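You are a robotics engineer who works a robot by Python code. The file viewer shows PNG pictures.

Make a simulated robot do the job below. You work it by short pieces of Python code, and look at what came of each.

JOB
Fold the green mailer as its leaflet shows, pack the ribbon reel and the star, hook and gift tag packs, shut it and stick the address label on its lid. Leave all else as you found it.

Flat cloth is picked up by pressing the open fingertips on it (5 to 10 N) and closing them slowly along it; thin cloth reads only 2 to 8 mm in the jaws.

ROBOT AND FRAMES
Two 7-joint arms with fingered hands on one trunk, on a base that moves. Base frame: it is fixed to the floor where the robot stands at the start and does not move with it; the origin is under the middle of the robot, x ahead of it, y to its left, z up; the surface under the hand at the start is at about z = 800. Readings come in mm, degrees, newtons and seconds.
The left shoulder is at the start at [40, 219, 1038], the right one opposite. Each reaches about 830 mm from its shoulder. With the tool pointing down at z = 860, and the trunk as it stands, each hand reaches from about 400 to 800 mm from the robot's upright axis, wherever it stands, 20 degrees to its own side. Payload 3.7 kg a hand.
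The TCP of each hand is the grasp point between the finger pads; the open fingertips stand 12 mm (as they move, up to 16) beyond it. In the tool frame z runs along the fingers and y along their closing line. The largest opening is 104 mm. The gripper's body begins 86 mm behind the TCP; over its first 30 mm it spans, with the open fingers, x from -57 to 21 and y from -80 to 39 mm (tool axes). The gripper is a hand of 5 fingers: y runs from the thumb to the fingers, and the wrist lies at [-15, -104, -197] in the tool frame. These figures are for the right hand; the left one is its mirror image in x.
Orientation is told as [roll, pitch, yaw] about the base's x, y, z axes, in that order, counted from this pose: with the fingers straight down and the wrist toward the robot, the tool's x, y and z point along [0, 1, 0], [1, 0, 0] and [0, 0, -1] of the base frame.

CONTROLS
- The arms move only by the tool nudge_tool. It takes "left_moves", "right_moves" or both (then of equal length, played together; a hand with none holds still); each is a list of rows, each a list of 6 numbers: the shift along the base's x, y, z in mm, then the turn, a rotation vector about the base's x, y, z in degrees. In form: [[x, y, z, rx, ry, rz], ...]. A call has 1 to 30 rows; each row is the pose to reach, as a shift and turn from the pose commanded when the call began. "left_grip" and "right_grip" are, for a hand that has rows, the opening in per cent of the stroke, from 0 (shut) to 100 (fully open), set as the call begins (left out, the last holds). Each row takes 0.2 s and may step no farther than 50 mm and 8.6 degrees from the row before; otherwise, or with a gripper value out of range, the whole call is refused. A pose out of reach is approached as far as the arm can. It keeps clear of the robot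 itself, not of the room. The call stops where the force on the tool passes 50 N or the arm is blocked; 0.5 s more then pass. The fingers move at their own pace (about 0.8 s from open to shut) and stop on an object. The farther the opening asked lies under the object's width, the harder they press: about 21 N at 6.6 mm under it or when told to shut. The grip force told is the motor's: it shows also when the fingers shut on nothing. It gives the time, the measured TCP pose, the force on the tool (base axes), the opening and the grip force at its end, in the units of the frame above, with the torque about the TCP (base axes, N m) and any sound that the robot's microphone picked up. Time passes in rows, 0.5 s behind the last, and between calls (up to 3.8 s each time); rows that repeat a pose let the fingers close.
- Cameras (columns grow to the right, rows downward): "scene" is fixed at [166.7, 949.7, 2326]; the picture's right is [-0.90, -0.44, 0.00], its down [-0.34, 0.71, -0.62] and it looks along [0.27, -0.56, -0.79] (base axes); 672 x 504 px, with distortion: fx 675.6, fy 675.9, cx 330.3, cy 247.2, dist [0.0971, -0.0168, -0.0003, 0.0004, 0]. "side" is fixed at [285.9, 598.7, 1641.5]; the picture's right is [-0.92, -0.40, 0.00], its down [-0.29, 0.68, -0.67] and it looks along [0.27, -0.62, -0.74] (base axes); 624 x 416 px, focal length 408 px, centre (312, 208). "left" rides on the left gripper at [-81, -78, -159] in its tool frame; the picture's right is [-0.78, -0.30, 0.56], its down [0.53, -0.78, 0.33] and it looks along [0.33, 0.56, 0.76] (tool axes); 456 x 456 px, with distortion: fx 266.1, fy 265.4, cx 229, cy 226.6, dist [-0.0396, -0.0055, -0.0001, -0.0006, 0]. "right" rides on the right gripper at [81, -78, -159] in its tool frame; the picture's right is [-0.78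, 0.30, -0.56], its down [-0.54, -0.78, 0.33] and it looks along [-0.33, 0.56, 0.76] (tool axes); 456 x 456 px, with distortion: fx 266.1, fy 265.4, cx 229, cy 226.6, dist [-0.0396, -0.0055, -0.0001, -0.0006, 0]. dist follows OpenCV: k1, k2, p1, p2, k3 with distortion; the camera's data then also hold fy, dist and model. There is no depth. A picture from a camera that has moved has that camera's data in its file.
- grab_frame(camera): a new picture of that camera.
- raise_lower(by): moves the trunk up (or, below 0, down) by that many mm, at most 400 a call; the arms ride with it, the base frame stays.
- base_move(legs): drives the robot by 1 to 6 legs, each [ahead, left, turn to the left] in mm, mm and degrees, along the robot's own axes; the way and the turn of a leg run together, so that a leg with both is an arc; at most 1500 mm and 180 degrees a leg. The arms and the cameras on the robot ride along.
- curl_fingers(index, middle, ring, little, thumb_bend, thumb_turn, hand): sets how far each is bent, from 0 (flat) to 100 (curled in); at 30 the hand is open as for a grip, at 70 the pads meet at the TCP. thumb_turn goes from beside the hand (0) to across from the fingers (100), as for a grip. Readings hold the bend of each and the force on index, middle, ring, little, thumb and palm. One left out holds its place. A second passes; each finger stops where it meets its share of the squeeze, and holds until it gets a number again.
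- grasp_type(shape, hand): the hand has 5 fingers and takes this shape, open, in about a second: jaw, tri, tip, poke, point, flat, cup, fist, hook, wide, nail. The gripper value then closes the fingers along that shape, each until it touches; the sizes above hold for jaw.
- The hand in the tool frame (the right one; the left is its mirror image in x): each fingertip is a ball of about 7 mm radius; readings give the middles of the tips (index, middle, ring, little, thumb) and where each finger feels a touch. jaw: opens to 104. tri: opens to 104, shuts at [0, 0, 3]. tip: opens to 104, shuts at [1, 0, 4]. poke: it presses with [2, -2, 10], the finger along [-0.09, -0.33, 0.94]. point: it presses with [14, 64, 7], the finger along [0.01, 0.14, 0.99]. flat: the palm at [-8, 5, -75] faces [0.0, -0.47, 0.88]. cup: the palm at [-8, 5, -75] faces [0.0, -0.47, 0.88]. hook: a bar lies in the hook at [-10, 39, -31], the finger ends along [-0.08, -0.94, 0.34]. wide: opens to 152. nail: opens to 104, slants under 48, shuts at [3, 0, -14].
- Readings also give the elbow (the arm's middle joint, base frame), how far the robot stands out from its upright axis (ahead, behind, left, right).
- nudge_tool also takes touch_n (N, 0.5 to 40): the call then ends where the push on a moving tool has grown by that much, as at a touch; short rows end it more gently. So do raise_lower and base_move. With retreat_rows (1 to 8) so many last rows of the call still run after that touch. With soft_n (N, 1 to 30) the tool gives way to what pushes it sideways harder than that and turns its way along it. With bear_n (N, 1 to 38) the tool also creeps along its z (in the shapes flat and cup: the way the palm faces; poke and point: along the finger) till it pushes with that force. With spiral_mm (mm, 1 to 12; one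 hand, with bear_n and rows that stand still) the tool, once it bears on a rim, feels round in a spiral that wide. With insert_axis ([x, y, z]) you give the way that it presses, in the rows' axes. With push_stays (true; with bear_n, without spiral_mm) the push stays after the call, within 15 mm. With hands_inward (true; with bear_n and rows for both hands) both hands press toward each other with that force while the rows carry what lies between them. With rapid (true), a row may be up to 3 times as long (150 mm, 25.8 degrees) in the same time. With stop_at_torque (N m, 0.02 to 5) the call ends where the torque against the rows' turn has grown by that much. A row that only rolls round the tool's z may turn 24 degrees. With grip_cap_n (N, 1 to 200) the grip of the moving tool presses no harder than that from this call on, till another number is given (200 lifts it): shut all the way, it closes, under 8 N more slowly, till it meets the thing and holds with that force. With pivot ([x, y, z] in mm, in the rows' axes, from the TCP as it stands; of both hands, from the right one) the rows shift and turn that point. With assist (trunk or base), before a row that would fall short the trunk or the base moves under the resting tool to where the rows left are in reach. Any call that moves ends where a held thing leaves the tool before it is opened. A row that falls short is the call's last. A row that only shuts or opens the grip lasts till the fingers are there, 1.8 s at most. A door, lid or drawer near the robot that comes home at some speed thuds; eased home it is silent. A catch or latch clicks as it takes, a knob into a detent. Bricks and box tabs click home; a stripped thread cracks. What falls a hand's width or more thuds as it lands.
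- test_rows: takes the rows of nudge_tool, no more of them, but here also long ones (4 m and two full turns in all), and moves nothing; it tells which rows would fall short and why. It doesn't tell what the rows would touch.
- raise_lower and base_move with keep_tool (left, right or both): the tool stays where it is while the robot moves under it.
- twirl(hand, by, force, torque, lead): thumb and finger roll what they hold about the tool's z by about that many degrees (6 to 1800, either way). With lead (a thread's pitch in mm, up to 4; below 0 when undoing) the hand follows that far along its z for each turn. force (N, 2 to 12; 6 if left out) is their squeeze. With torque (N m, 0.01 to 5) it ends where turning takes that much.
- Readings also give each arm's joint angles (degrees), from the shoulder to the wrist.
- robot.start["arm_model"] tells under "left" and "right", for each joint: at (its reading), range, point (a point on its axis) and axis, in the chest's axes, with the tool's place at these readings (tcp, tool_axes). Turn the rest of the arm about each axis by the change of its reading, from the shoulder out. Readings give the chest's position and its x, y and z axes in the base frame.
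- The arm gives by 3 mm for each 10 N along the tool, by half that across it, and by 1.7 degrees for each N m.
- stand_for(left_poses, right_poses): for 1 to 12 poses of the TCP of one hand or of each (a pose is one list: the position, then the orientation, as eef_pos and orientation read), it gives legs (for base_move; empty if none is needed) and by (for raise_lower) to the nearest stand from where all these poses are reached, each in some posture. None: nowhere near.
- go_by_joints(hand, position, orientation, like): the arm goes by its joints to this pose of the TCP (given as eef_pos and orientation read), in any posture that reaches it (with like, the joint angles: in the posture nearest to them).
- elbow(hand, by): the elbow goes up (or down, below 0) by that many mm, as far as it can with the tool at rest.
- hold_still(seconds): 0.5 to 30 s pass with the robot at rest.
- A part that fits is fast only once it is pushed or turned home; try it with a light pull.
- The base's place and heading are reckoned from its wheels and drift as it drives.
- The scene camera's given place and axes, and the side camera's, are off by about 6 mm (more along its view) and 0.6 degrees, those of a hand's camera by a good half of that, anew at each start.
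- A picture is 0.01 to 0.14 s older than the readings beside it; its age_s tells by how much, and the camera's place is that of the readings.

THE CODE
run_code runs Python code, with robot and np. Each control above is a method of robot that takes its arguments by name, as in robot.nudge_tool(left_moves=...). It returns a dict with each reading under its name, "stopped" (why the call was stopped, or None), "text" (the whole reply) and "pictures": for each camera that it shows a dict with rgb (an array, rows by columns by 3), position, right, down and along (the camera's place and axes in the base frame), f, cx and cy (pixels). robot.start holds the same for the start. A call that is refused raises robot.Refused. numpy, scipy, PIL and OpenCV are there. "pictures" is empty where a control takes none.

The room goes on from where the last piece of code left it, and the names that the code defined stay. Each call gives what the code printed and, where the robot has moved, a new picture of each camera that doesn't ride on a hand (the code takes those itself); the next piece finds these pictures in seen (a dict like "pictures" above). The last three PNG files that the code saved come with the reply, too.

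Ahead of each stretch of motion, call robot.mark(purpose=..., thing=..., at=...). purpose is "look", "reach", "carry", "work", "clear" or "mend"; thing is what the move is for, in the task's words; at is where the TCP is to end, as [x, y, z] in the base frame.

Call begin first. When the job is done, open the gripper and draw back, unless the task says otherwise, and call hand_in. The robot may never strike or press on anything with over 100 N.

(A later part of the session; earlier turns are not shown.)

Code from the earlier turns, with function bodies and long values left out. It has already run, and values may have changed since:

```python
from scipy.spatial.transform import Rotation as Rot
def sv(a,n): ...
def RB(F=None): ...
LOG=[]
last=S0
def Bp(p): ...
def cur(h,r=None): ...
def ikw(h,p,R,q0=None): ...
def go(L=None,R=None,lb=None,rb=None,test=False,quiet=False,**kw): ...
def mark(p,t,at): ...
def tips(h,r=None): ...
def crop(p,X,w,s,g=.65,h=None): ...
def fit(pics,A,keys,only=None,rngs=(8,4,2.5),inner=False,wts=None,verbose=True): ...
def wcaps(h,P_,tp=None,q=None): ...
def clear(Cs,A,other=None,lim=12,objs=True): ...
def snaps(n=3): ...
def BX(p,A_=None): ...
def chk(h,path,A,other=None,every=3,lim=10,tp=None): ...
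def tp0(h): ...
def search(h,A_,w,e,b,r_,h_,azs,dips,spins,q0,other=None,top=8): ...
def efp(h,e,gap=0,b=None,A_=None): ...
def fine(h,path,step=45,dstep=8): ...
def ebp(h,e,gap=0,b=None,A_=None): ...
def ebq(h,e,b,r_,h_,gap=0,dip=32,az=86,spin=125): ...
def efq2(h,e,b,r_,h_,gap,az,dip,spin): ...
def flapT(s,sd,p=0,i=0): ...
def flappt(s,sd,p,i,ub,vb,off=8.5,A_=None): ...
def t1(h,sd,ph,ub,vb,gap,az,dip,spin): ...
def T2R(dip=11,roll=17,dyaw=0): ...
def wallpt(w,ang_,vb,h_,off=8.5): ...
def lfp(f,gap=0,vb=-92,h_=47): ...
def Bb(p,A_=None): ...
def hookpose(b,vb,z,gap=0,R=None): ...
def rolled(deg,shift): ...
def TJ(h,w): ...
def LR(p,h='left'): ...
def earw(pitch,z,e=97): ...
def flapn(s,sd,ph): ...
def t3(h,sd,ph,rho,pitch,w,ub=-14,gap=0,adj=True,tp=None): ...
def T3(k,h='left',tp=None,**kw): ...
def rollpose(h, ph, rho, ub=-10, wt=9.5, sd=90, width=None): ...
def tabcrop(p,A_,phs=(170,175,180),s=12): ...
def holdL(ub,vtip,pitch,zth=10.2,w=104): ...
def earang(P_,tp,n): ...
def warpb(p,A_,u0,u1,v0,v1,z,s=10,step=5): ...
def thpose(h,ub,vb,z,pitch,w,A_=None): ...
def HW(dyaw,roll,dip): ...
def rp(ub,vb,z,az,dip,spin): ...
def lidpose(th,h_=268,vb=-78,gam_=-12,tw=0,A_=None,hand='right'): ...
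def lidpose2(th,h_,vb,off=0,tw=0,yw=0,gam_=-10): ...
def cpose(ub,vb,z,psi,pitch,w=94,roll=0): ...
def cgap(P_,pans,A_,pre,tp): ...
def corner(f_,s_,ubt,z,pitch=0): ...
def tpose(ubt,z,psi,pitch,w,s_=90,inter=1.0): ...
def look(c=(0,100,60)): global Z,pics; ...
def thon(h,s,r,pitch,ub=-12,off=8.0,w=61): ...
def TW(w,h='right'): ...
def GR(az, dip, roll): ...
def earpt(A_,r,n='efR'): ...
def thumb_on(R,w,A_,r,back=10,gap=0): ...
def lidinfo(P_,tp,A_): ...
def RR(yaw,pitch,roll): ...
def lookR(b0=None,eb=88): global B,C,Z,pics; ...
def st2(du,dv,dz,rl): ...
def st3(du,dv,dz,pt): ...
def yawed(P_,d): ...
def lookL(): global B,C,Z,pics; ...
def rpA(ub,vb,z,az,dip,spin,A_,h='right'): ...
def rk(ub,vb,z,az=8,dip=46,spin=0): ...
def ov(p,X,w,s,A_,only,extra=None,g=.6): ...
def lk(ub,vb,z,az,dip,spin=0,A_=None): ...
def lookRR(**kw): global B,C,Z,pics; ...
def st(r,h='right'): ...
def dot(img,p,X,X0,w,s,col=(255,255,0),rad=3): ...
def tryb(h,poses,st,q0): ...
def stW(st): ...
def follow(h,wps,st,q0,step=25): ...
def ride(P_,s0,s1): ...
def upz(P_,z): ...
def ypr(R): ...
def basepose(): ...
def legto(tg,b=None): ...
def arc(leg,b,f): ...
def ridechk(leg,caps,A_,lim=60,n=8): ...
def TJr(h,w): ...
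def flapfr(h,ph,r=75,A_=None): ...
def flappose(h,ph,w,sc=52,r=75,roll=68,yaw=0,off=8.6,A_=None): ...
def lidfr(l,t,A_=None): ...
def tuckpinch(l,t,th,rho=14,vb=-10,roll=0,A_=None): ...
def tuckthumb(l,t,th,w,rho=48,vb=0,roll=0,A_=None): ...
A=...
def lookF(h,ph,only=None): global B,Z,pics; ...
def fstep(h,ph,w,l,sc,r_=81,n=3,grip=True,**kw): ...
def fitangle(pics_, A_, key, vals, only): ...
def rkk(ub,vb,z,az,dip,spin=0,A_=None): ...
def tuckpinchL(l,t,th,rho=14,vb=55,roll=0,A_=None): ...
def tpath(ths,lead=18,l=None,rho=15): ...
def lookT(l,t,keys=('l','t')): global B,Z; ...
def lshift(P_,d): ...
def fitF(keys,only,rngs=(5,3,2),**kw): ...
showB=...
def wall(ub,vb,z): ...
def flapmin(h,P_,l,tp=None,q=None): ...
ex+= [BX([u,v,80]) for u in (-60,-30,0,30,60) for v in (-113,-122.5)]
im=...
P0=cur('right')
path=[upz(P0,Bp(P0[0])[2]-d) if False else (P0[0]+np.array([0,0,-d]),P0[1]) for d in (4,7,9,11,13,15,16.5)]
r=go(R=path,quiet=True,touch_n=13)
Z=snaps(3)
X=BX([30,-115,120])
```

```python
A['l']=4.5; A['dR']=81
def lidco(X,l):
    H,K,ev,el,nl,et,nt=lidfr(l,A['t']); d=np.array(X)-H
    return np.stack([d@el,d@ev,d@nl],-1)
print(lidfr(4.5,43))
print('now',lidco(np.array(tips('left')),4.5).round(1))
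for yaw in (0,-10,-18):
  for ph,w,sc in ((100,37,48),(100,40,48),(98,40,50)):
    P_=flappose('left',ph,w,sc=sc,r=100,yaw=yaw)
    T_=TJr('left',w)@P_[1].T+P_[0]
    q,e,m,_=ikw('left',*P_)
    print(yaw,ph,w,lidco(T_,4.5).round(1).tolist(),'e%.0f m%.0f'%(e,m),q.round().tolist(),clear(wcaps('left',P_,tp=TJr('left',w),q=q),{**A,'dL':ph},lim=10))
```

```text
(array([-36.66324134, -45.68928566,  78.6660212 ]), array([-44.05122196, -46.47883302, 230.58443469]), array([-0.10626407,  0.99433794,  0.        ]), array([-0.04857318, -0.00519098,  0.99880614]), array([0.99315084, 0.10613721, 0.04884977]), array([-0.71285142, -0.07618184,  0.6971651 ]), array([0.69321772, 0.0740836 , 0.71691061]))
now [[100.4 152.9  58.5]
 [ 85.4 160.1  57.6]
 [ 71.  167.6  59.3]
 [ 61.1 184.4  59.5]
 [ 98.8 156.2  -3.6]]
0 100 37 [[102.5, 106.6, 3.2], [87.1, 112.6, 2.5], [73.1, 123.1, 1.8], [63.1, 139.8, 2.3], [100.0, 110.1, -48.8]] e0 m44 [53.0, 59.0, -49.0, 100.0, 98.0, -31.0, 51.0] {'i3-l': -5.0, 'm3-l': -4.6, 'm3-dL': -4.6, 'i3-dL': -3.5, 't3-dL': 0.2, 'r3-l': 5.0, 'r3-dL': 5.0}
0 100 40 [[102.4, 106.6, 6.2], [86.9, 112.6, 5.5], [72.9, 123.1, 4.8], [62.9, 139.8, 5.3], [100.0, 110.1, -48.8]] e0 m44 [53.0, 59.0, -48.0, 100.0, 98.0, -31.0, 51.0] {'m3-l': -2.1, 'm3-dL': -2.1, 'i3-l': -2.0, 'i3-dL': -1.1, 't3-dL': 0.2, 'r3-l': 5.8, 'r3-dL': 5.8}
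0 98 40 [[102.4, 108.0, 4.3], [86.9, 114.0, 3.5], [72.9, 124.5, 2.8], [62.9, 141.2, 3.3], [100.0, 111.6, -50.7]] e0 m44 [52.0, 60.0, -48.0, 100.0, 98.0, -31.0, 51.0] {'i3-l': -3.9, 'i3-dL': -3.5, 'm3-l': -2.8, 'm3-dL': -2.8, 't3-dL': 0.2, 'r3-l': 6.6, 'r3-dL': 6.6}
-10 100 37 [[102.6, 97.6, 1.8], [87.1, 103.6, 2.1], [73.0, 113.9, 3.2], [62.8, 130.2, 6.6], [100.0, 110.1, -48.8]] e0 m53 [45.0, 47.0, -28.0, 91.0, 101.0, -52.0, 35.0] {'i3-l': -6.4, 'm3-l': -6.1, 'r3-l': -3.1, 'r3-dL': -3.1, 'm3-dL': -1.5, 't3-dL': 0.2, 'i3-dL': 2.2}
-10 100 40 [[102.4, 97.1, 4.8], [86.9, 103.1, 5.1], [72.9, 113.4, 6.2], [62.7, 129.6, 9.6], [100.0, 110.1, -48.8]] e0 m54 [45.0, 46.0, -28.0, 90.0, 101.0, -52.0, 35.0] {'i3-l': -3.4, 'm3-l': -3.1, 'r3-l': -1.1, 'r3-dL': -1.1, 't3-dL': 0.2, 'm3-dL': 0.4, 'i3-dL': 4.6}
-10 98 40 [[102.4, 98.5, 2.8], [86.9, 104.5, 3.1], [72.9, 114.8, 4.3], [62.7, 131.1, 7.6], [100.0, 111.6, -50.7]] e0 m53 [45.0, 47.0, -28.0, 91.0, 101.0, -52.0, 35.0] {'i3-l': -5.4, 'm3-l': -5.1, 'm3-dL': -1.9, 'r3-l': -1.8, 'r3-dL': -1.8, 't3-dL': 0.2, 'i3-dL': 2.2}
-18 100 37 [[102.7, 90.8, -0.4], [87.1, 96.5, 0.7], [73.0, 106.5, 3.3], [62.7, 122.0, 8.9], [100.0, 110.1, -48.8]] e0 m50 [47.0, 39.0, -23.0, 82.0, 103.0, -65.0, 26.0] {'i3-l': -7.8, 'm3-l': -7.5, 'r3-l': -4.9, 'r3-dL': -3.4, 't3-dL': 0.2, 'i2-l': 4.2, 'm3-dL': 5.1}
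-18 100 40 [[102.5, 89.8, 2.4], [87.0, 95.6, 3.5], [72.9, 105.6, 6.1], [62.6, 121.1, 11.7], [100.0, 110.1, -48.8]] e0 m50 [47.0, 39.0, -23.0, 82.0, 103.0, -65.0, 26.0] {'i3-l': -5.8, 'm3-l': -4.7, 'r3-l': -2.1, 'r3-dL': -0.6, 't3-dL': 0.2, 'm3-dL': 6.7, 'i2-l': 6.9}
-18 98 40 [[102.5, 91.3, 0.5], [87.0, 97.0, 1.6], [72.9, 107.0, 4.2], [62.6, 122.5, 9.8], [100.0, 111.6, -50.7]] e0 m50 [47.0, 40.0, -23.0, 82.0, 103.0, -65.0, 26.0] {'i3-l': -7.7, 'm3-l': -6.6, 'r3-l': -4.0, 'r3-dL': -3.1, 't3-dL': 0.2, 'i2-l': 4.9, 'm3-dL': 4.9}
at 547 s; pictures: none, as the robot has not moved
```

```python
phs=[28,38,48,58,68,78,87,95,100]
path=[flappose('left',ph,48,sc=59-7*np.clip((ph-35)/65,0,1),r=100,yaw=-6*np.clip((ph-18)/70,0,1)) for ph in phs]
chk('left',path,lambda i:{**A,'dL':max(35,phs[i])},every=2)
print(go(L=path,test=True))
mark('work','green mailer: fold the left dust flap in',path[-1][0])
r=go(L=path,quiet=True)
def rep(r):
    print(r['t'],r['stopped'],'L',Bb(cur('left')[0]).round(1),r['left_finger forces'],np.round(np.array(r['left_ft_force'])@RB(),1),'| anchor',Bb(tips('right')[0]).round(1),np.round(np.array(r['right_ft_force'])@RB(),1),r['right_finger forces'][0])
rep(r)
Z=snaps(3)
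B=fitF(['du','dv','yaw','l','dL'],['base','f','b','l','dL'],dL=100)
showB({**B,'dL':100})
```

```text
l 0 [-48. 122. 179.] e0 m57 [44, 50, -26, 87, 101, -49, 36] {'t3-dL': 7.5}
l 2 [-64. 108. 178.] e0 m54 [38, 42, -12, 90, 90, -60, 38] {'t3-dL': 0.4, 't2-dL': 9.9}
l 4 [-73.  90. 177.] e0 m51 [37, 40, -12, 93, 89, -60, 40] {'t3-dL': 0.5}
l 6 [-76.  71. 177.] e0 m50 [38, 39, -14, 94, 88, -60, 40] {'t3-dL': 0.5, 'i3-l': 0.7, 'i3-dL': 0.7, 'm3-l': 4.5, 'm3-dL': 4.5}
l 8 [-74.  59. 177.] e0 m50 [38, 39, -15, 94, 87, -59, 42] {'m3-l': 0.5, 't3-dL': 0.5, 'i3-l': 0.6, 'm3-dL': 0.8, 'r3-l': 3.8, 'r3-dL': 3.8, 'i3-dL': 5.1}
every row is in reach
left fingertips at the last pose, as now bent (base frame): [[569.0, 97.0, 982.0], [572.0, 104.0, 967.0], [575.0, 111.0, 953.0], [582.0, 128.0, 943.0], [511.0, 119.0, 977.0]]
549.0 None L [ 53.6 111.3 177. ] [0.1, 0.1, 0.0, 0.1, 1.6, 0.0] [ 0.2  1.5 -1.3] | anchor [  27.8 -119.6   84.7] [-1.1 -1.6 11.8] 12.2
fit {'du': (-112.7, 0.2), 'dv': (-51.2, 0.4), 'yaw': (6.5, 0.1), 'l': (5.8, 0.1), 'dL': (114.8, 9.0)} n [89, 84] med 0.22
at 549 s; pictures: scene, side, a.png, b.png
```

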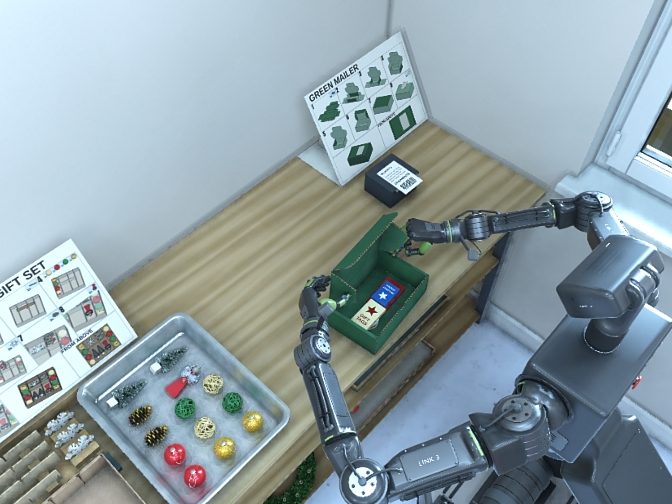

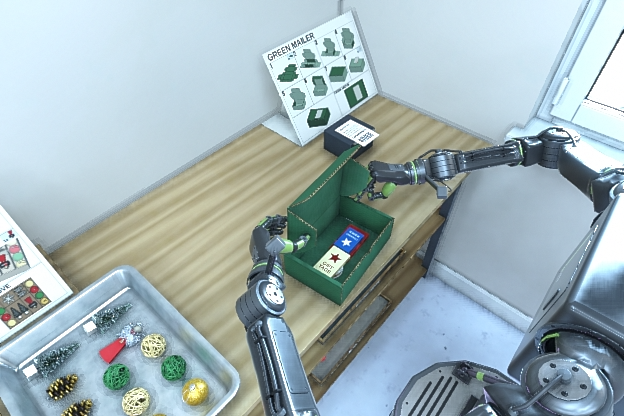

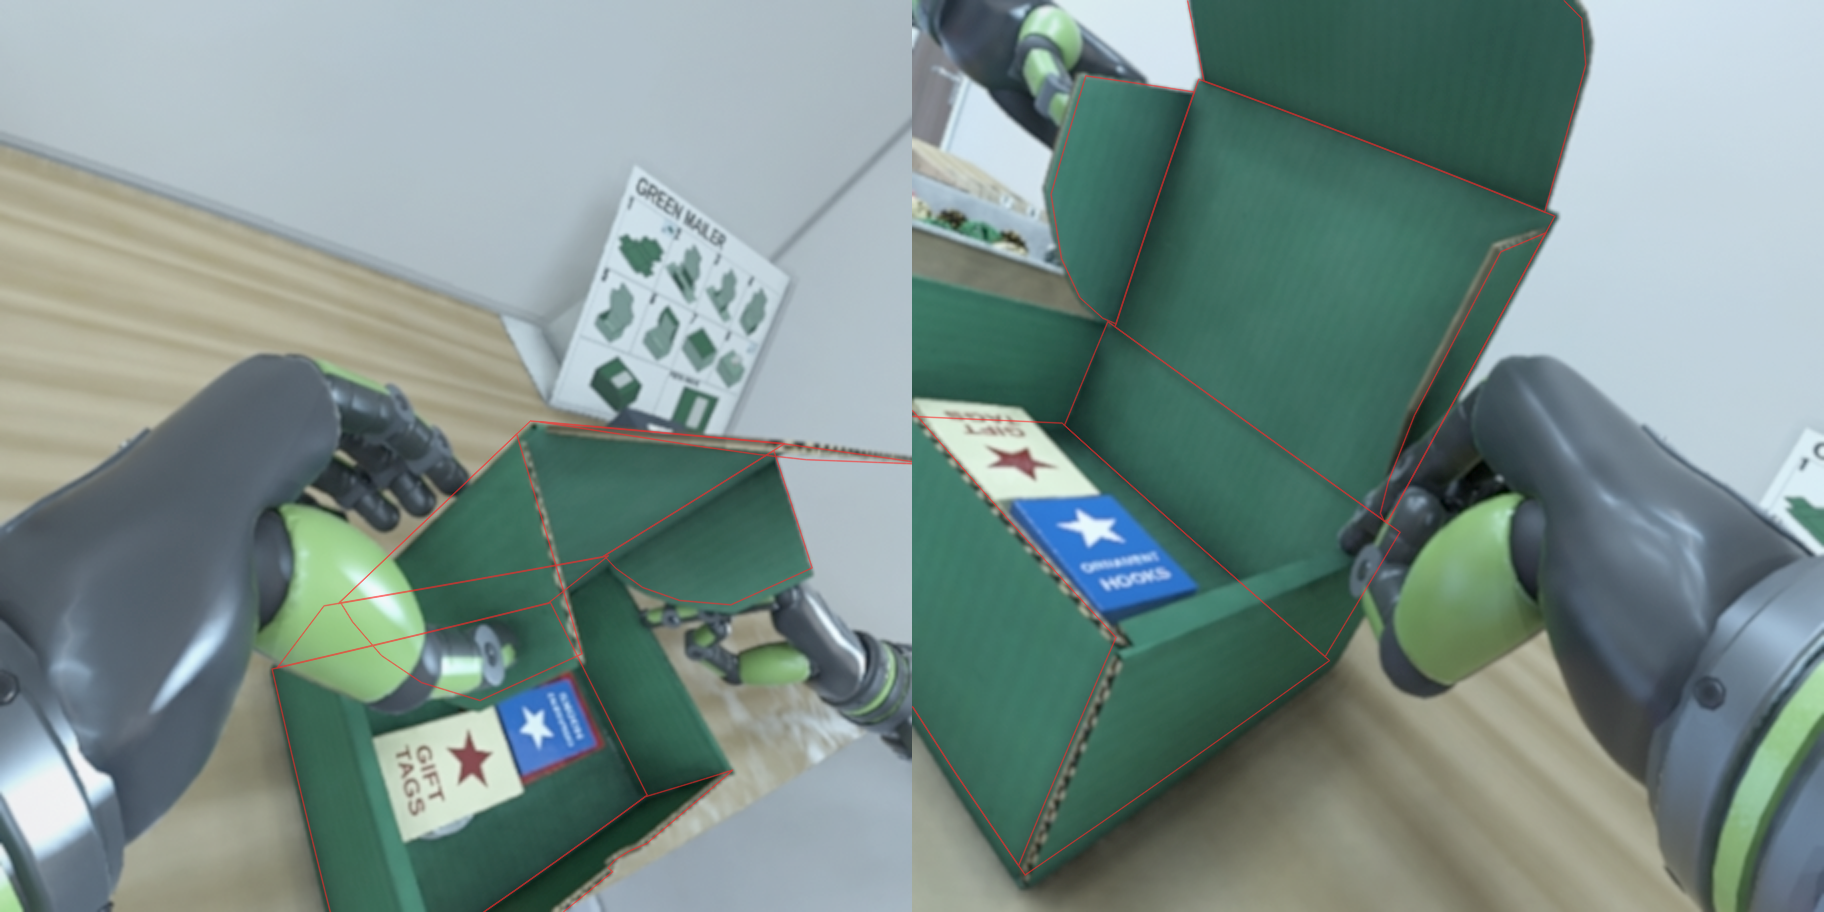

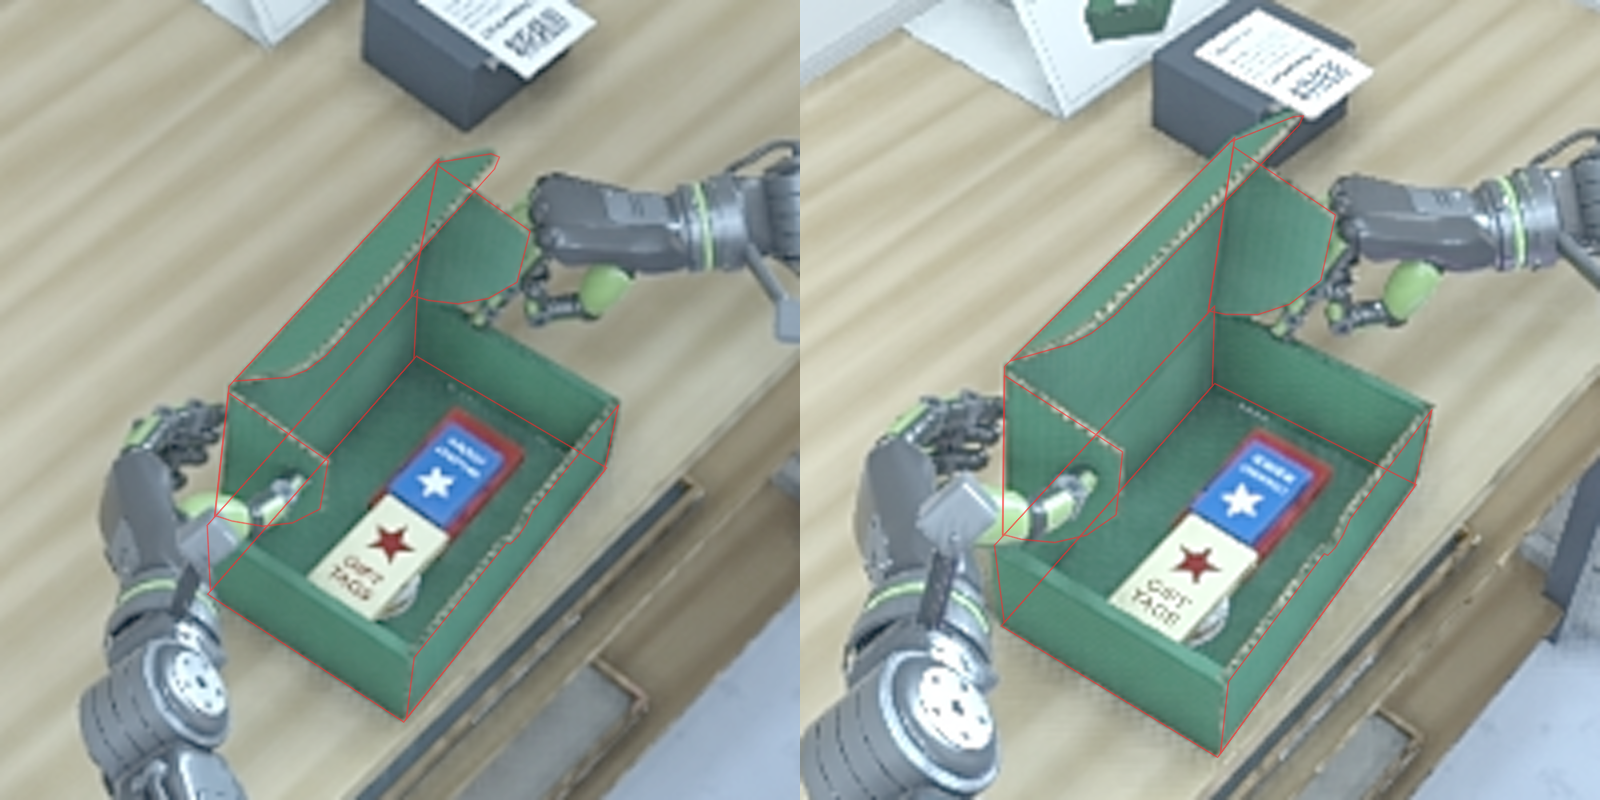

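```python
A.update(l=5.8,dL=100,yaw=6.3)
def lidswing(P_,d,fr=1.0,pivot_tp=None,h='left'):
    H,K,ev,el,nl,et,nt=lidfr(A['l'],A['t'])
    Rr=Rot.from_rotvec(-ev*np.radians(d)).as_matrix(); Rh=Rot.from_rotvec(-ev*np.radians(d*fr)).as_matrix()
    tp=np.zeros(3) if pivot_tp is None else pivot_tp
    c=P_[0]+P_[1]@tp
    return (H+Rr@(c-H)-Rh@P_[1]@tp, Rh@P_[1])
Lc=cur('left'); tpT=np.array(last['left_fingertips'][4])
print(lidco(np.array(tips('left')),5.8).round(1))
ds=np.arange(5,56,5)
for fr in (1,.7):
    path=[lidswing(Lc,d,fr,tpT) for d in ds]
    chk('left',path,lambda i:{**A,'l':5.8+ds[i]},every=2,lim=15)
print(go(L=[lidswing(Lc,d,1,tpT) for d in ds],test=True))
```

```text
[[101.6 102.5  11. ]
 [ 86.6 109.8  10.5]
 [ 72.2 117.1  12.6]
 [ 62.2 133.7  14.4]
 [101.  111.2 -51.4]]
l 0 [-83.  61. 174.] e0 m47 [42, 52, -32, 97, 100, -41, 36] {'t3-dL': 1.7, 'm3-l': 2.3, 'm3-dL': 2.3, 'i3-l': 2.8, 'i3-dL': 5.1, 'r3-l': 6.3, 'r3-dL': 6.3}
l 2 [-99.  59. 167.] e0 m42 [27, 38, -9, 102, 89, -49, 27] {'t3-dL': 1.7, 'm3-l': 2.3, 'm3-dL': 2.3, 'i3-l': 2.8, 'i3-dL': 5.1, 'r3-l': 6.3, 'r3-dL': 6.3}
l 4 [-114.   58.  157.] e0 m39 [20, 30, 0, 105, 88, -51, 13] {'t3-dL': 1.7, 'm3-l': 2.3, 'm3-dL': 2.3, 'i3-l': 2.8, 'i3-dL': 5.1, 'r3-l': 6.3, 'r3-dL': 6.3}
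l 6 [-126.   57.  144.] e0 m38 [14, 24, 5, 106, 91, -52, -4] {'t3-dL': 1.7, 'm3-l': 2.3, 'm3-dL': 2.3, 'i3-l': 2.8, 'i3-dL': 5.1, 'r3-l': 6.3, 'r3-dL': 6.3}
l 8 [-136.   55.  130.] e0 m39 [11, 18, 9, 105, 97, -54, -22] {'t3-dL': 1.7, 'm3-l': 2.3, 'm3-dL': 2.3, 'i3-l': 2.8, 'i3-dL': 5.1, 'r3-l': 6.3, 'r3-dL': 6.3}
l 10 [-144.   55.  114.] e0 m36 [9, 13, 13, 102, 104, -58, -40] {'t3-pL': -0.1, 't3-iL': -0.1, 't3-sL': 0.6, 't3-dL': 1.7, 'm3-l': 2.3, 'm3-dL': 2.3, 'i3-l': 2.8}
l 0 [-83.  61. 174.] e0 m47 [43, 52, -32, 97, 101, -41, 37] {'t3-dL': 1.7, 'm3-l': 1.9, 'm3-dL': 1.9, 'i3-l': 2.8, 'i3-dL': 5.1, 'r3-l': 5.6, 'r3-dL': 5.6}
l 2 [-99.  60. 164.] e0 m42 [29, 40, -11, 102, 89, -50, 32] {'m3-l': 1.0, 'm3-dL': 1.0, 't3-dL': 1.7, 'i3-l': 2.6, 'r3-l': 4.2, 'r3-dL': 4.2, 'i3-dL': 5.0}
l 4 [-112.   58.  153.] e0 m39 [22, 34, -4, 105, 87, -51, 22] {'m3-l': -0.1, 'm3-dL': -0.1, 't3-dL': 1.7, 'i3-l': 2.3, 'r3-l': 2.7, 'r3-dL': 2.7, 'i3-dL': 4.7}
l 6 [-123.   57.  139.] e0 m38 [16, 29, 1, 106, 88, -51, 11] {'m3-l': -1.3, 'm3-dL': -1.3, 'r3-l': 1.3, 'r3-dL': 1.3, 't3-dL': 1.7, 'i3-l': 1.9, 'i3-dL': 4.3}
l 8 [-131.   56.  124.] e0 m38 [12, 24, 5, 106, 91, -52, -2] {'m3-l': -2.7, 'm3-dL': -2.7, 'r3-l': -0.0, 'r3-dL': -0.0, 'i3-l': 1.2, 't3-dL': 1.7, 'i3-dL': 3.8}
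l 10 [-137.   55.  108.] e0 m40 [10, 19, 8, 104, 95, -53, -17] {'m3-l': -4.3, 'm3-dL': -4.3, 'r3-l': -0.9, 'r3-dL': -0.9, 't3-pL': -0.1, 't3-iL': -0.1, 'i3-l': 0.4}
every row is in reach
left fingertips at the last pose, as now bent (base frame): [[485.0, 115.0, 942.0], [500.0, 119.0, 934.0], [514.0, 124.0, 927.0], [527.0, 139.0, 925.0], [457.0, 131.0, 888.0]]
at 549 s; pictures: scene, side
```

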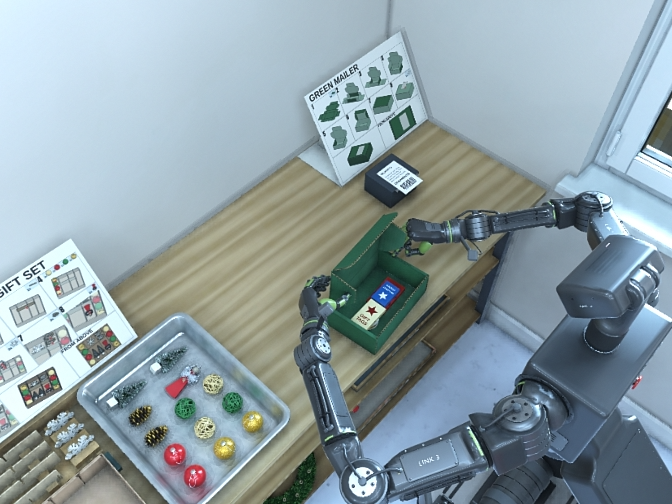

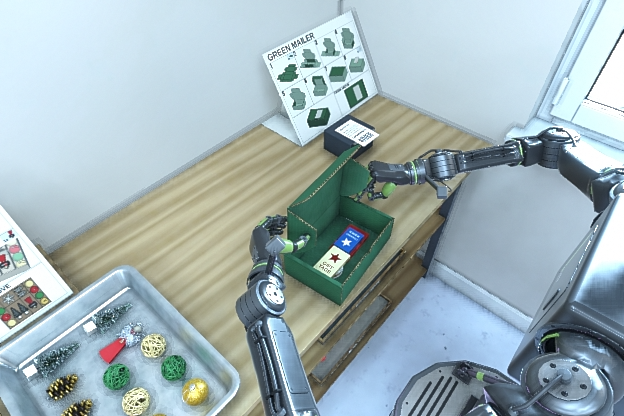

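```python
ds=[5,10,15,19,23,26]
path=[lidswing(Lc,d,.85,tpT) for d in ds]
mark('work','green mailer: swing the lid down with both dust flaps inside',lidswing(Lc,50,.85,tpT)[0])
r=go(L=path,quiet=True,touch_n=5)
rep(r)
Z=snaps(3)
B=fitF(['du','dv','yaw','l'],['base','f','b','l'],l=31)
showB({**B,'dR':89})
```

```text
551.3 None L [ 13.9 111.6 156.1] [1.5, 0.7, 0.0, 0.0, 1.1, 0.1] [1.9 1.3 2.3] | anchor [  27.2 -118.7   83.9] [ 0.2 -0.8 11.9] 12.1
fit {'du': (-119.5, 0.2), 'dv': (-53.9, 0.6), 'yaw': (9.6, 0.1), 'l': (19.7, 0.1)} n [69, 69] med 0.12
at 551 s; pictures: scene, side, a.png, b.png
```

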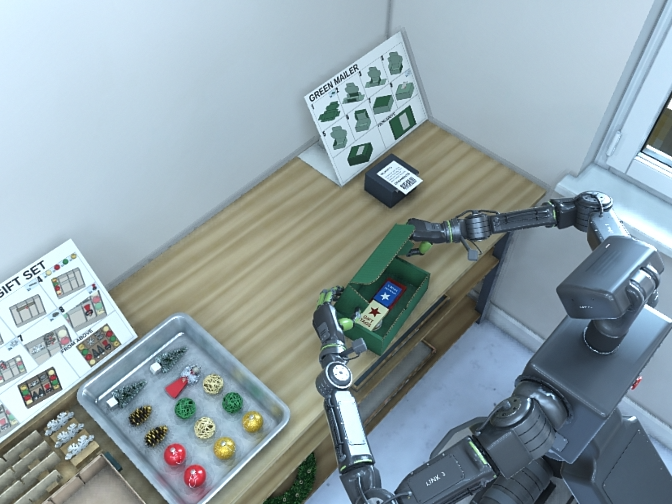

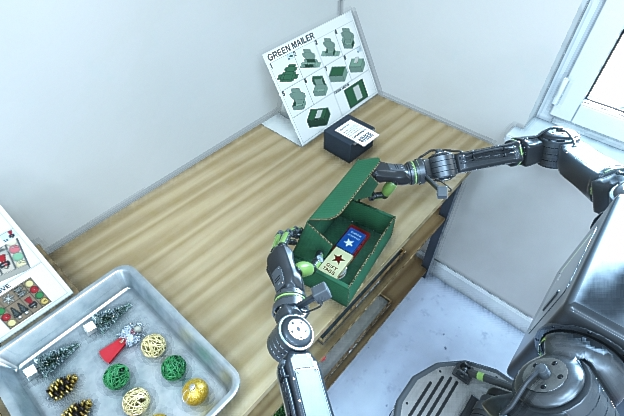

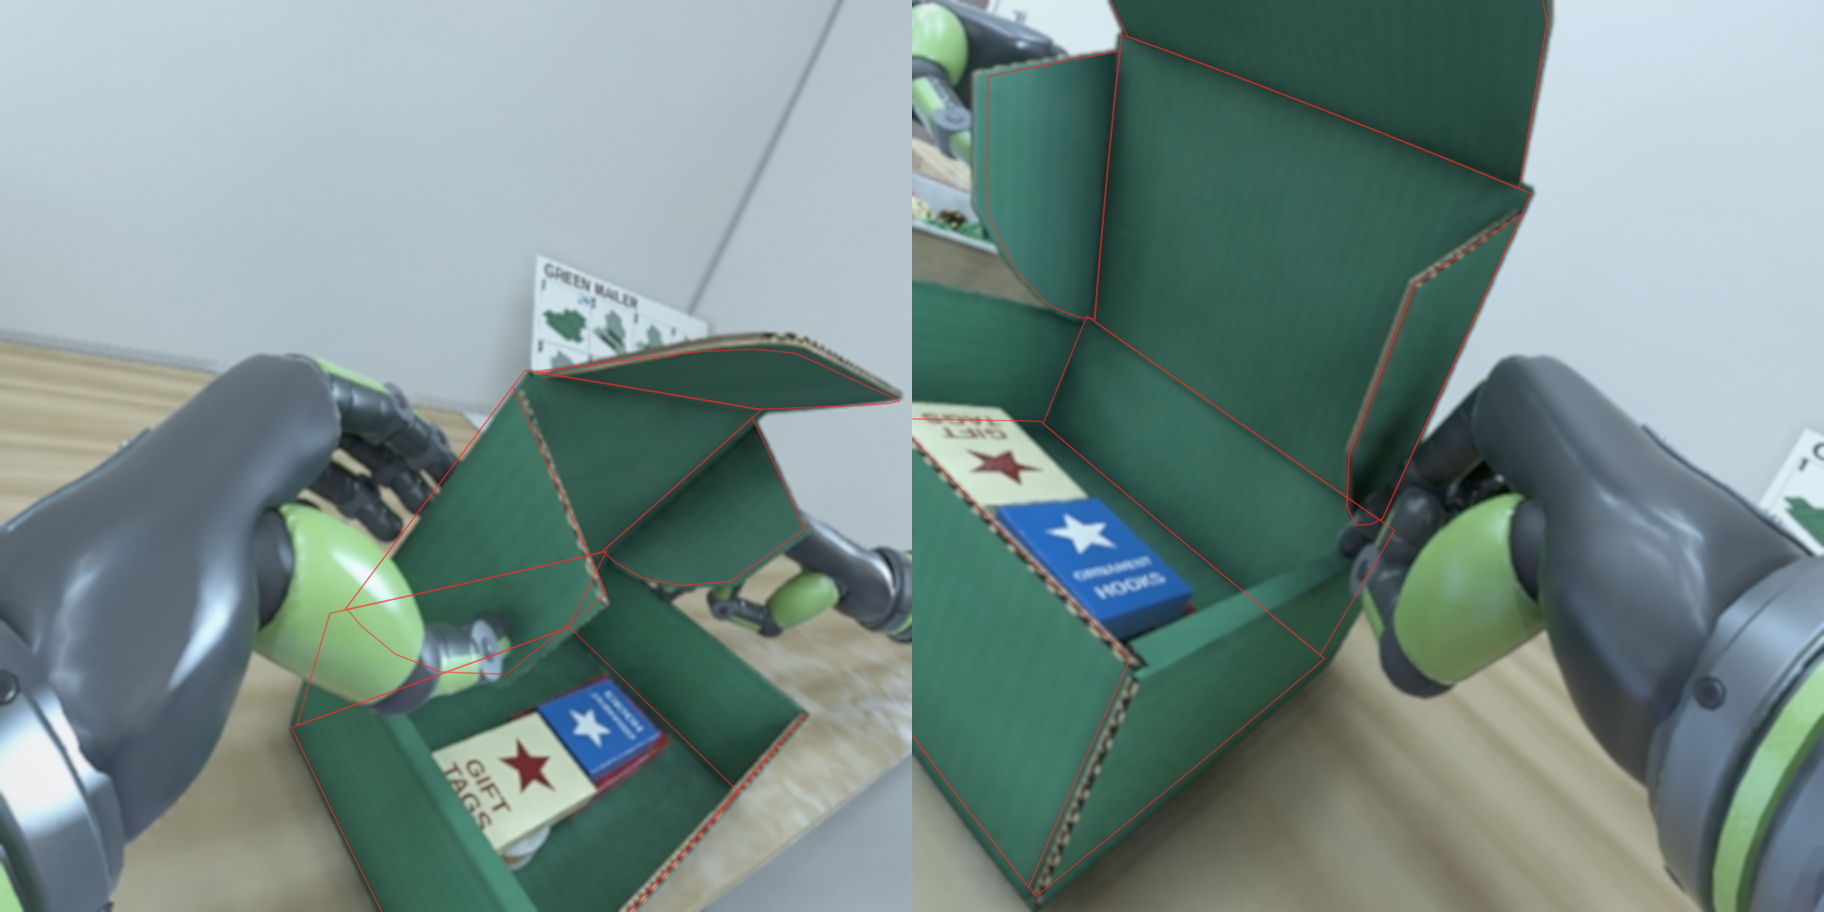

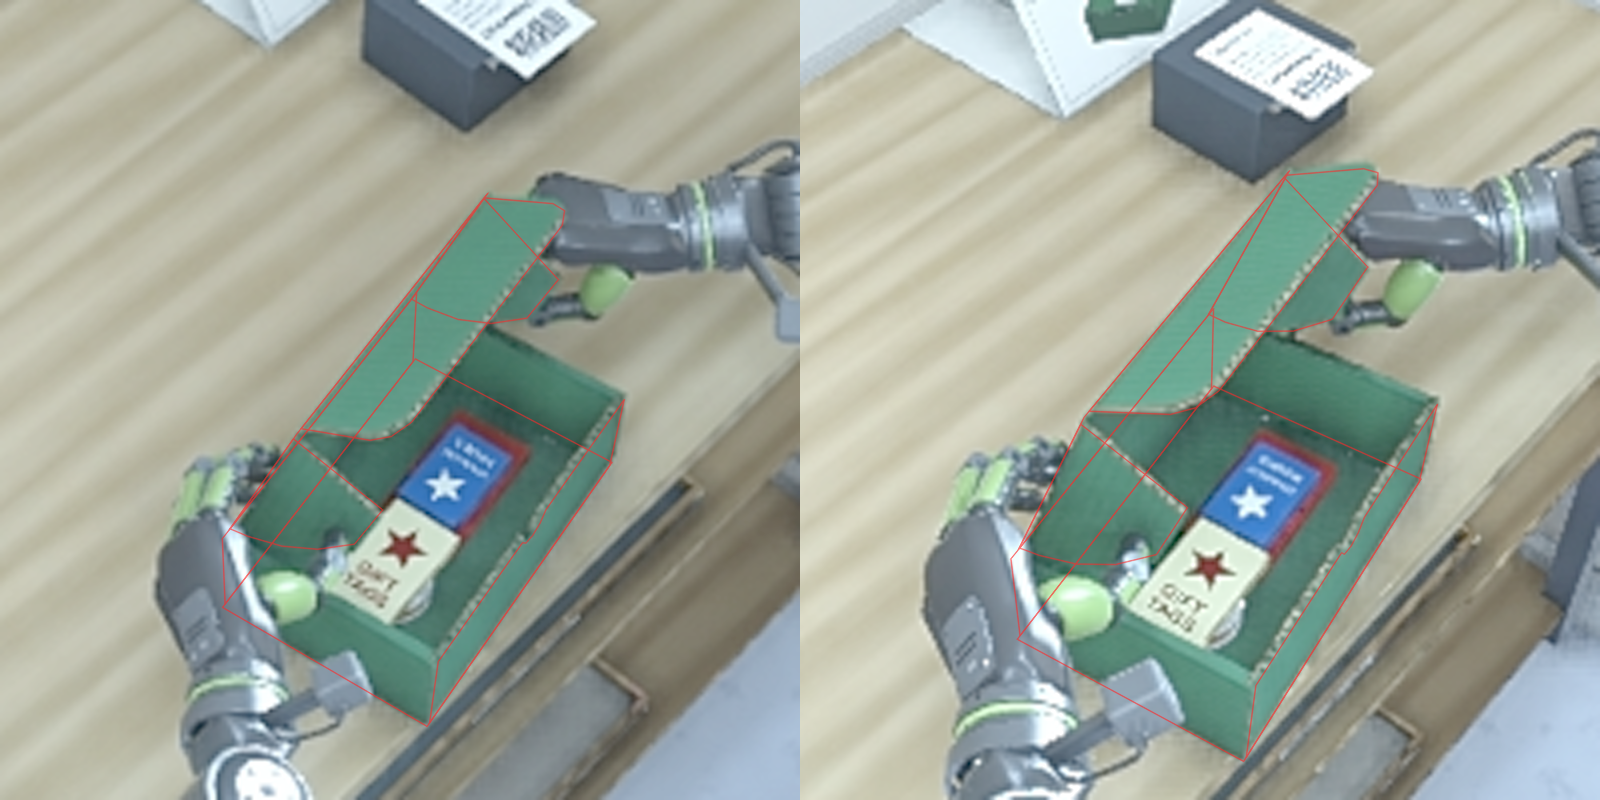

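```python
A.update({k:B[k] for k in('du','dv','yaw','l')}); A['dR']=89
print(A)
print('anchor',Bb(tips('right')[0]).round(1),'left',lidco(np.array(tips('left')),A['l']).round(1).tolist())
print(last['left_ft_torque'],last['left_bend'],[ (k,v) for k,v in last.items() if 'touch' in k or 'sound' in k])
X=BX([45,-113,90])
Z=snaps(6)
sv(np.hstack([crop(Z['left'],X,90,9,g=.5),crop(Z['right'],X,162,5,g=.5)]),'a.png')
X=BX([45,113,90])
sv(np.hstack([crop(Z['left'],X,162,5,g=.5),crop(Z['right'],X,90,9,g=.5)]),'b.png')
print(BX([-78,121,0]),BX([-78,-121,0]))
```

```text
{'du': -123.50103372590019, 'dv': -57.23342862128881, 'yaw': 9.61440125370138, 'b': 88.3, 'l': 19.704233454698702, 'dR': 89, 'f': 89.5, 'efR': 86, 'ebR': 86, 'dL': 100, 'ebL': 90, 'efL': 90, 'sL': 90, 'pL': 88, 'iL': 92, 'sR': 89, 'pR': 88, 'iR': 92, 't': 43, 'tv': 0, 'dz': 0}
anchor [  27.9 -118.3   83.9] left [[96.6, 101.4, 6.6], [80.8, 107.5, 6.6], [67.0, 116.9, 4.1], [57.5, 133.5, 9.6], [87.5, 114.1, -54.2]]
[0.01, 0.0, -0.01] [49.0, 51.0, 55.0, 55.0, 52.0, 100.0] [('left_touch', [[-7.2, 28.1, 5.2], [9.7, 26.0, 4.9], None, None, [-4.5, -33.1, 12.6]]), ('right_touch', [[1.9, -1.9, 5.7], None, None, None, None])]
[-220.61445772   49.03972359    0.        ] [-180.19644757 -189.56116588    0.        ]
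at 551 s; pictures: a.png, b.png
```

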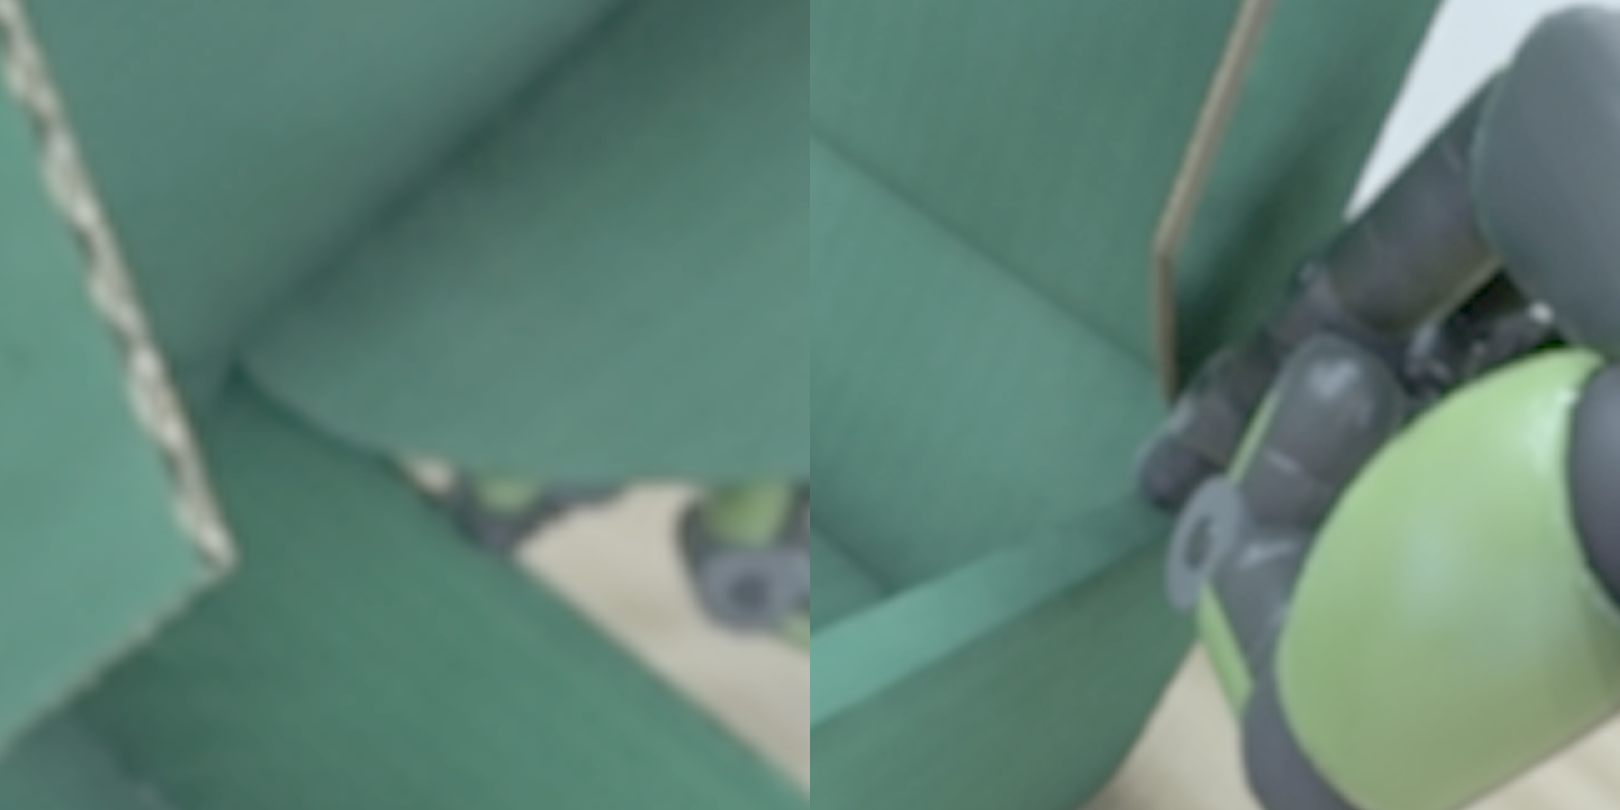

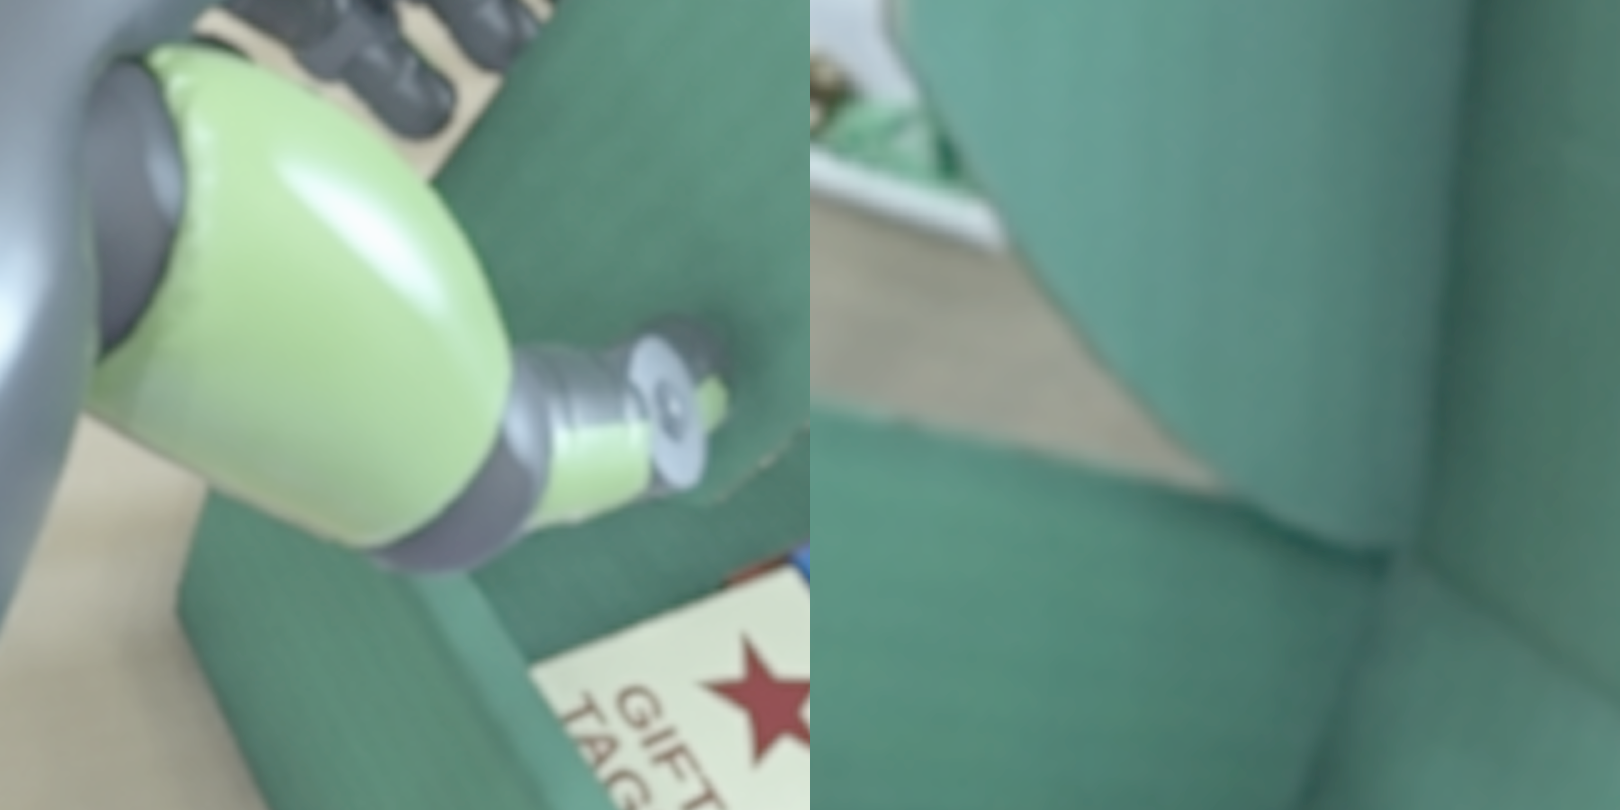

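```python
print(type(LOG[-1]),len(LOG))
for e in LOG:
    try:
        if 465<e['t']<545:
            print(e['t'],e['left_shape'],e['right_shape'],'L',np.round(Bp(e['left_eef_pos'])).astype(int).tolist(),e['left_finger forces'][:5],'R',np.round(Bp(e['right_eef_pos'])).astype(int).tolist(),e['right_finger forces'][:5],np.round(np.array(e['right_ft_force'])@RB(),1))
    except Exception as ex: print(ex);break
```

```text
<class 'dict'> 239
466.8 tri jaw L [-262, 385, 167] [0.0, 0.0, 0.0, 0.1, 0.1] R [-113, -95, 31] [6.2, 2.9, 2.1, 0.0, 11.2] [-0.1  0.3 -0.4]
468.3 tri jaw L [-262, 385, 167] [0.1, 0.0, 0.0, 0.0, 0.0] R [-113, -95, 31] [0.0, 0.0, 0.0, 0.1, 0.0] [0.4 0.3 1.6]
471.3 tri jaw L [-262, 385, 168] [0.1, 0.0, 0.0, 0.1, 0.0] R [-135, -344, 145] [0.1, 0.0, 0.1, 0.1, 0.0] [-0.1 -0.4 -0.1]
474.4 tri jaw L [76, 251, 167] [0.0, 0.0, 0.0, 0.0, 0.0] R [-405, -313, 147] [0.0, 0.1, 0.0, 0.0, 0.0] [ 0.5  0.4 -0.1]
476.6 tri jaw L [366, 252, 70] [0.0, 0.0, 0.0, 0.0, 0.0] R [-404, -314, 145] [0.0, 0.0, 0.1, 0.0, 0.0] [ 0.2 -0.5  0. ]
477.6 tri jaw L [362, 252, 14] [0.1, 0.0, 0.0, 0.0, 3.2] R [-404, -314, 145] [0.1, 0.0, 0.0, 0.1, 0.0] [0.2 0.2 0.5]
479.6 tri jaw L [361, 254, 12] [5.0, 5.3, 0.0, 0.0, 10.4] R [-404, -314, 145] [0.0, 0.0, 0.0, 0.0, 0.0] [-0.1  0.3 -1.1]
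482.3 tri jaw L [84, 238, 153] [5.3, 5.3, 0.0, 0.0, 10.5] R [-406, -312, 146] [0.0, 0.0, 0.0, 0.0, 0.1] [-0.3 -0.2 -0.2]
485.2 tri jaw L [-363, 446, 151] [4.5, 5.6, 0.0, 0.1, 10.2] R [-239, -278, 145] [0.1, 0.0, 0.0, 0.0, 0.0] [-0.1 -0.   0.8]
489.6 tri jaw L [-123, -8, 30] [4.5, 5.2, 0.1, 0.1, 10.4] R [58, -254, 159] [0.1, 0.0, 0.1, 0.1, 0.0] [-0.3  0.5 -0.4]
492.1 tri jaw L [-122, -9, 28] [9.7, 10.3, 0.0, 0.0, 22.9] R [57, -254, 158] [0.0, 0.1, 0.0, 0.1, 0.1] [-0.1  0.4  0.8]
497.9 tri jaw L [-122, -9, 28] [9.4, 10.1, 0.0, 0.0, 23.4] R [-7, -200, 158] [0.1, 0.0, 0.1, 0.0, 3.4] [ 2.4 -2.7 -0.8]
502.2 tri jaw L [-122, -9, 28] [9.8, 11.0, 0.0, 0.1, 23.5] R [-20, -180, 156] [0.0, 0.1, 0.0, 0.0, 2.7] [ 1.6 -1.4  1.1]
503.4 tri jaw L [-122, -8, 28] [9.8, 10.9, 0.0, 0.0, 23.3] R [-32, -171, 158] [0.0, 0.0, 0.1, 0.1, 2.1] [ 1.1 -2.3 -0.3]
504.6 tri jaw L [-121, -9, 29] [9.9, 11.0, 0.0, 0.0, 23.2] R [-44, -160, 159] [0.0, 0.0, 0.0, 0.0, 1.6] [ 0.1 -1.6  1. ]
506.1 tri jaw L [-121, -9, 29] [9.7, 10.8, 0.0, 0.1, 23.4] R [-42, -145, 159] [1.9, 0.1, 0.4, 0.0, 2.1] [ 0.6 -1.6 -0.4]
507.2 tri jaw L [-121, -9, 29] [10.3, 10.8, 0.0, 0.1, 23.9] R [-41, -132, 157] [3.3, 0.7, 0.0, 0.1, 2.3] [ 1.1 -1.7  0.4]
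509.0 tri jaw L [-121, -7, 28] [10.6, 11.0, 0.1, 0.0, 23.4] R [-34, -123, 160] [4.0, 2.1, 0.5, 0.8, 6.3] [ 1.8 -4.2 -0.9]
511.6 tri jaw L [-122, -7, 27] [10.8, 11.2, 0.0, 0.1, 23.9] R [-34, -122, 162] [0.1, 0.0, 0.0, 0.0, 2.2] [-2.1  0.2  1.5]
513.2 tri jaw L [-122, -7, 27] [10.8, 10.9, 0.0, 0.0, 23.8] R [-31, -213, 165] [0.1, 0.1, 0.1, 0.0, 0.0] [ 0.5 -0.   1.3]
515.3 tri jaw L [-123, -6, 24] [0.1, 0.0, 0.1, 0.0, 0.0] R [-75, -251, 164] [0.0, 0.1, 0.0, 0.0, 0.1] [-0.1 -0.3 -0.5]
518.2 tri jaw L [-10, 11, 328] [0.0, 0.0, 0.0, 0.0, 0.0] R [-125, -104, 137] [0.1, 0.0, 0.0, 0.0, 0.0] [ 0.1 -0.4  0.1]
519.8 tri poke L [-9, 11, 327] [0.0, 0.0, 0.0, 0.0, 0.0] R [-125, -104, 137] [0.0, 0.0, 0.1, 0.1, 0.0] [-0.2  0.2 -0.6]
520.7 jaw poke L [-9, 11, 327] [0.0, 0.1, 0.0, 0.0, 0.0] R [-125, -104, 136] [0.0, 0.0, 0.0, 0.1, 0.0] [-0.7 -0.5 -0.4]
523.9 jaw poke L [-18, 8, 247] [0.0, 0.0, 0.0, 0.0, 0.1] R [-120, -88, 43] [0.0, 0.0, 0.0, 0.1, 0.0] [-0.2 -0.4  0.3]
525.2 jaw poke L [-20, 8, 247] [0.0, 0.1, 0.0, 0.0, 0.0] R [-119, -87, 38] [15.2, 0.1, 0.0, 0.0, 0.0] [-2.  -0.1 14.9]
528.0 jaw poke L [-20, 8, 247] [6.0, 1.8, 1.1, 2.0, 11.0] R [-120, -87, 38] [14.3, 0.0, 0.0, 0.1, 0.0] [-1.3  0.7 14.1]
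529.9 jaw poke L [-28, 8, 249] [6.3, 1.6, 1.1, 6.6, 16.0] R [-120, -88, 37] [13.7, 0.0, 0.0, 0.1, 0.1] [-1.5 -2.2 14.7]
531.8 jaw poke L [-37, 6, 236] [4.6, 1.7, 1.6, 6.5, 12.3] R [-120, -88, 37] [14.3, 0.0, 0.0, 0.0, 0.0] [-2.3 -3.1 13.9]
533.3 jaw poke L [-36, 9, 249] [0.0, 0.1, 0.0, 0.0, 0.1] R [-120, -87, 37] [15.2, 0.0, 0.0, 0.0, 0.0] [-2.  -3.1 15. ]
536.5 jaw poke L [28, 170, 177] [0.0, 0.1, 0.1, 0.1, 0.0] R [-118, -86, 38] [15.2, 0.0, 0.0, 0.1, 0.0] [-1.7 -2.6 15.6]
539.4 jaw poke L [-33, 85, 153] [0.0, 0.1, 0.0, 0.0, 2.3] R [-119, -86, 38] [14.1, 0.1, 0.0, 0.0, 0.0] [-1.5 -2.5 13.5]
540.7 jaw poke L [-31, 115, 179] [0.1, 0.1, 0.0, 0.0, 0.0] R [-119, -86, 38] [14.9, 0.0, 0.0, 0.1, 0.1] [-1.  -1.5 14.9]
543.7 jaw poke L [-30, 115, 179] [0.0, 0.0, 0.0, 0.0, 0.0] R [-81, -190, 94] [0.0, 0.1, 0.0, 0.0, 0.0] [-0.1  0.1 -0.7]
544.8 jaw poke L [-30, 116, 177] [0.0, 0.1, 0.0, 0.0, 0.1] R [-75, -173, 95] [0.1, 0.0, 0.0, 0.0, 0.0] [ 0.9 -0.4 -0.1]
at 551 s; pictures: none, as the robot has not moved
```

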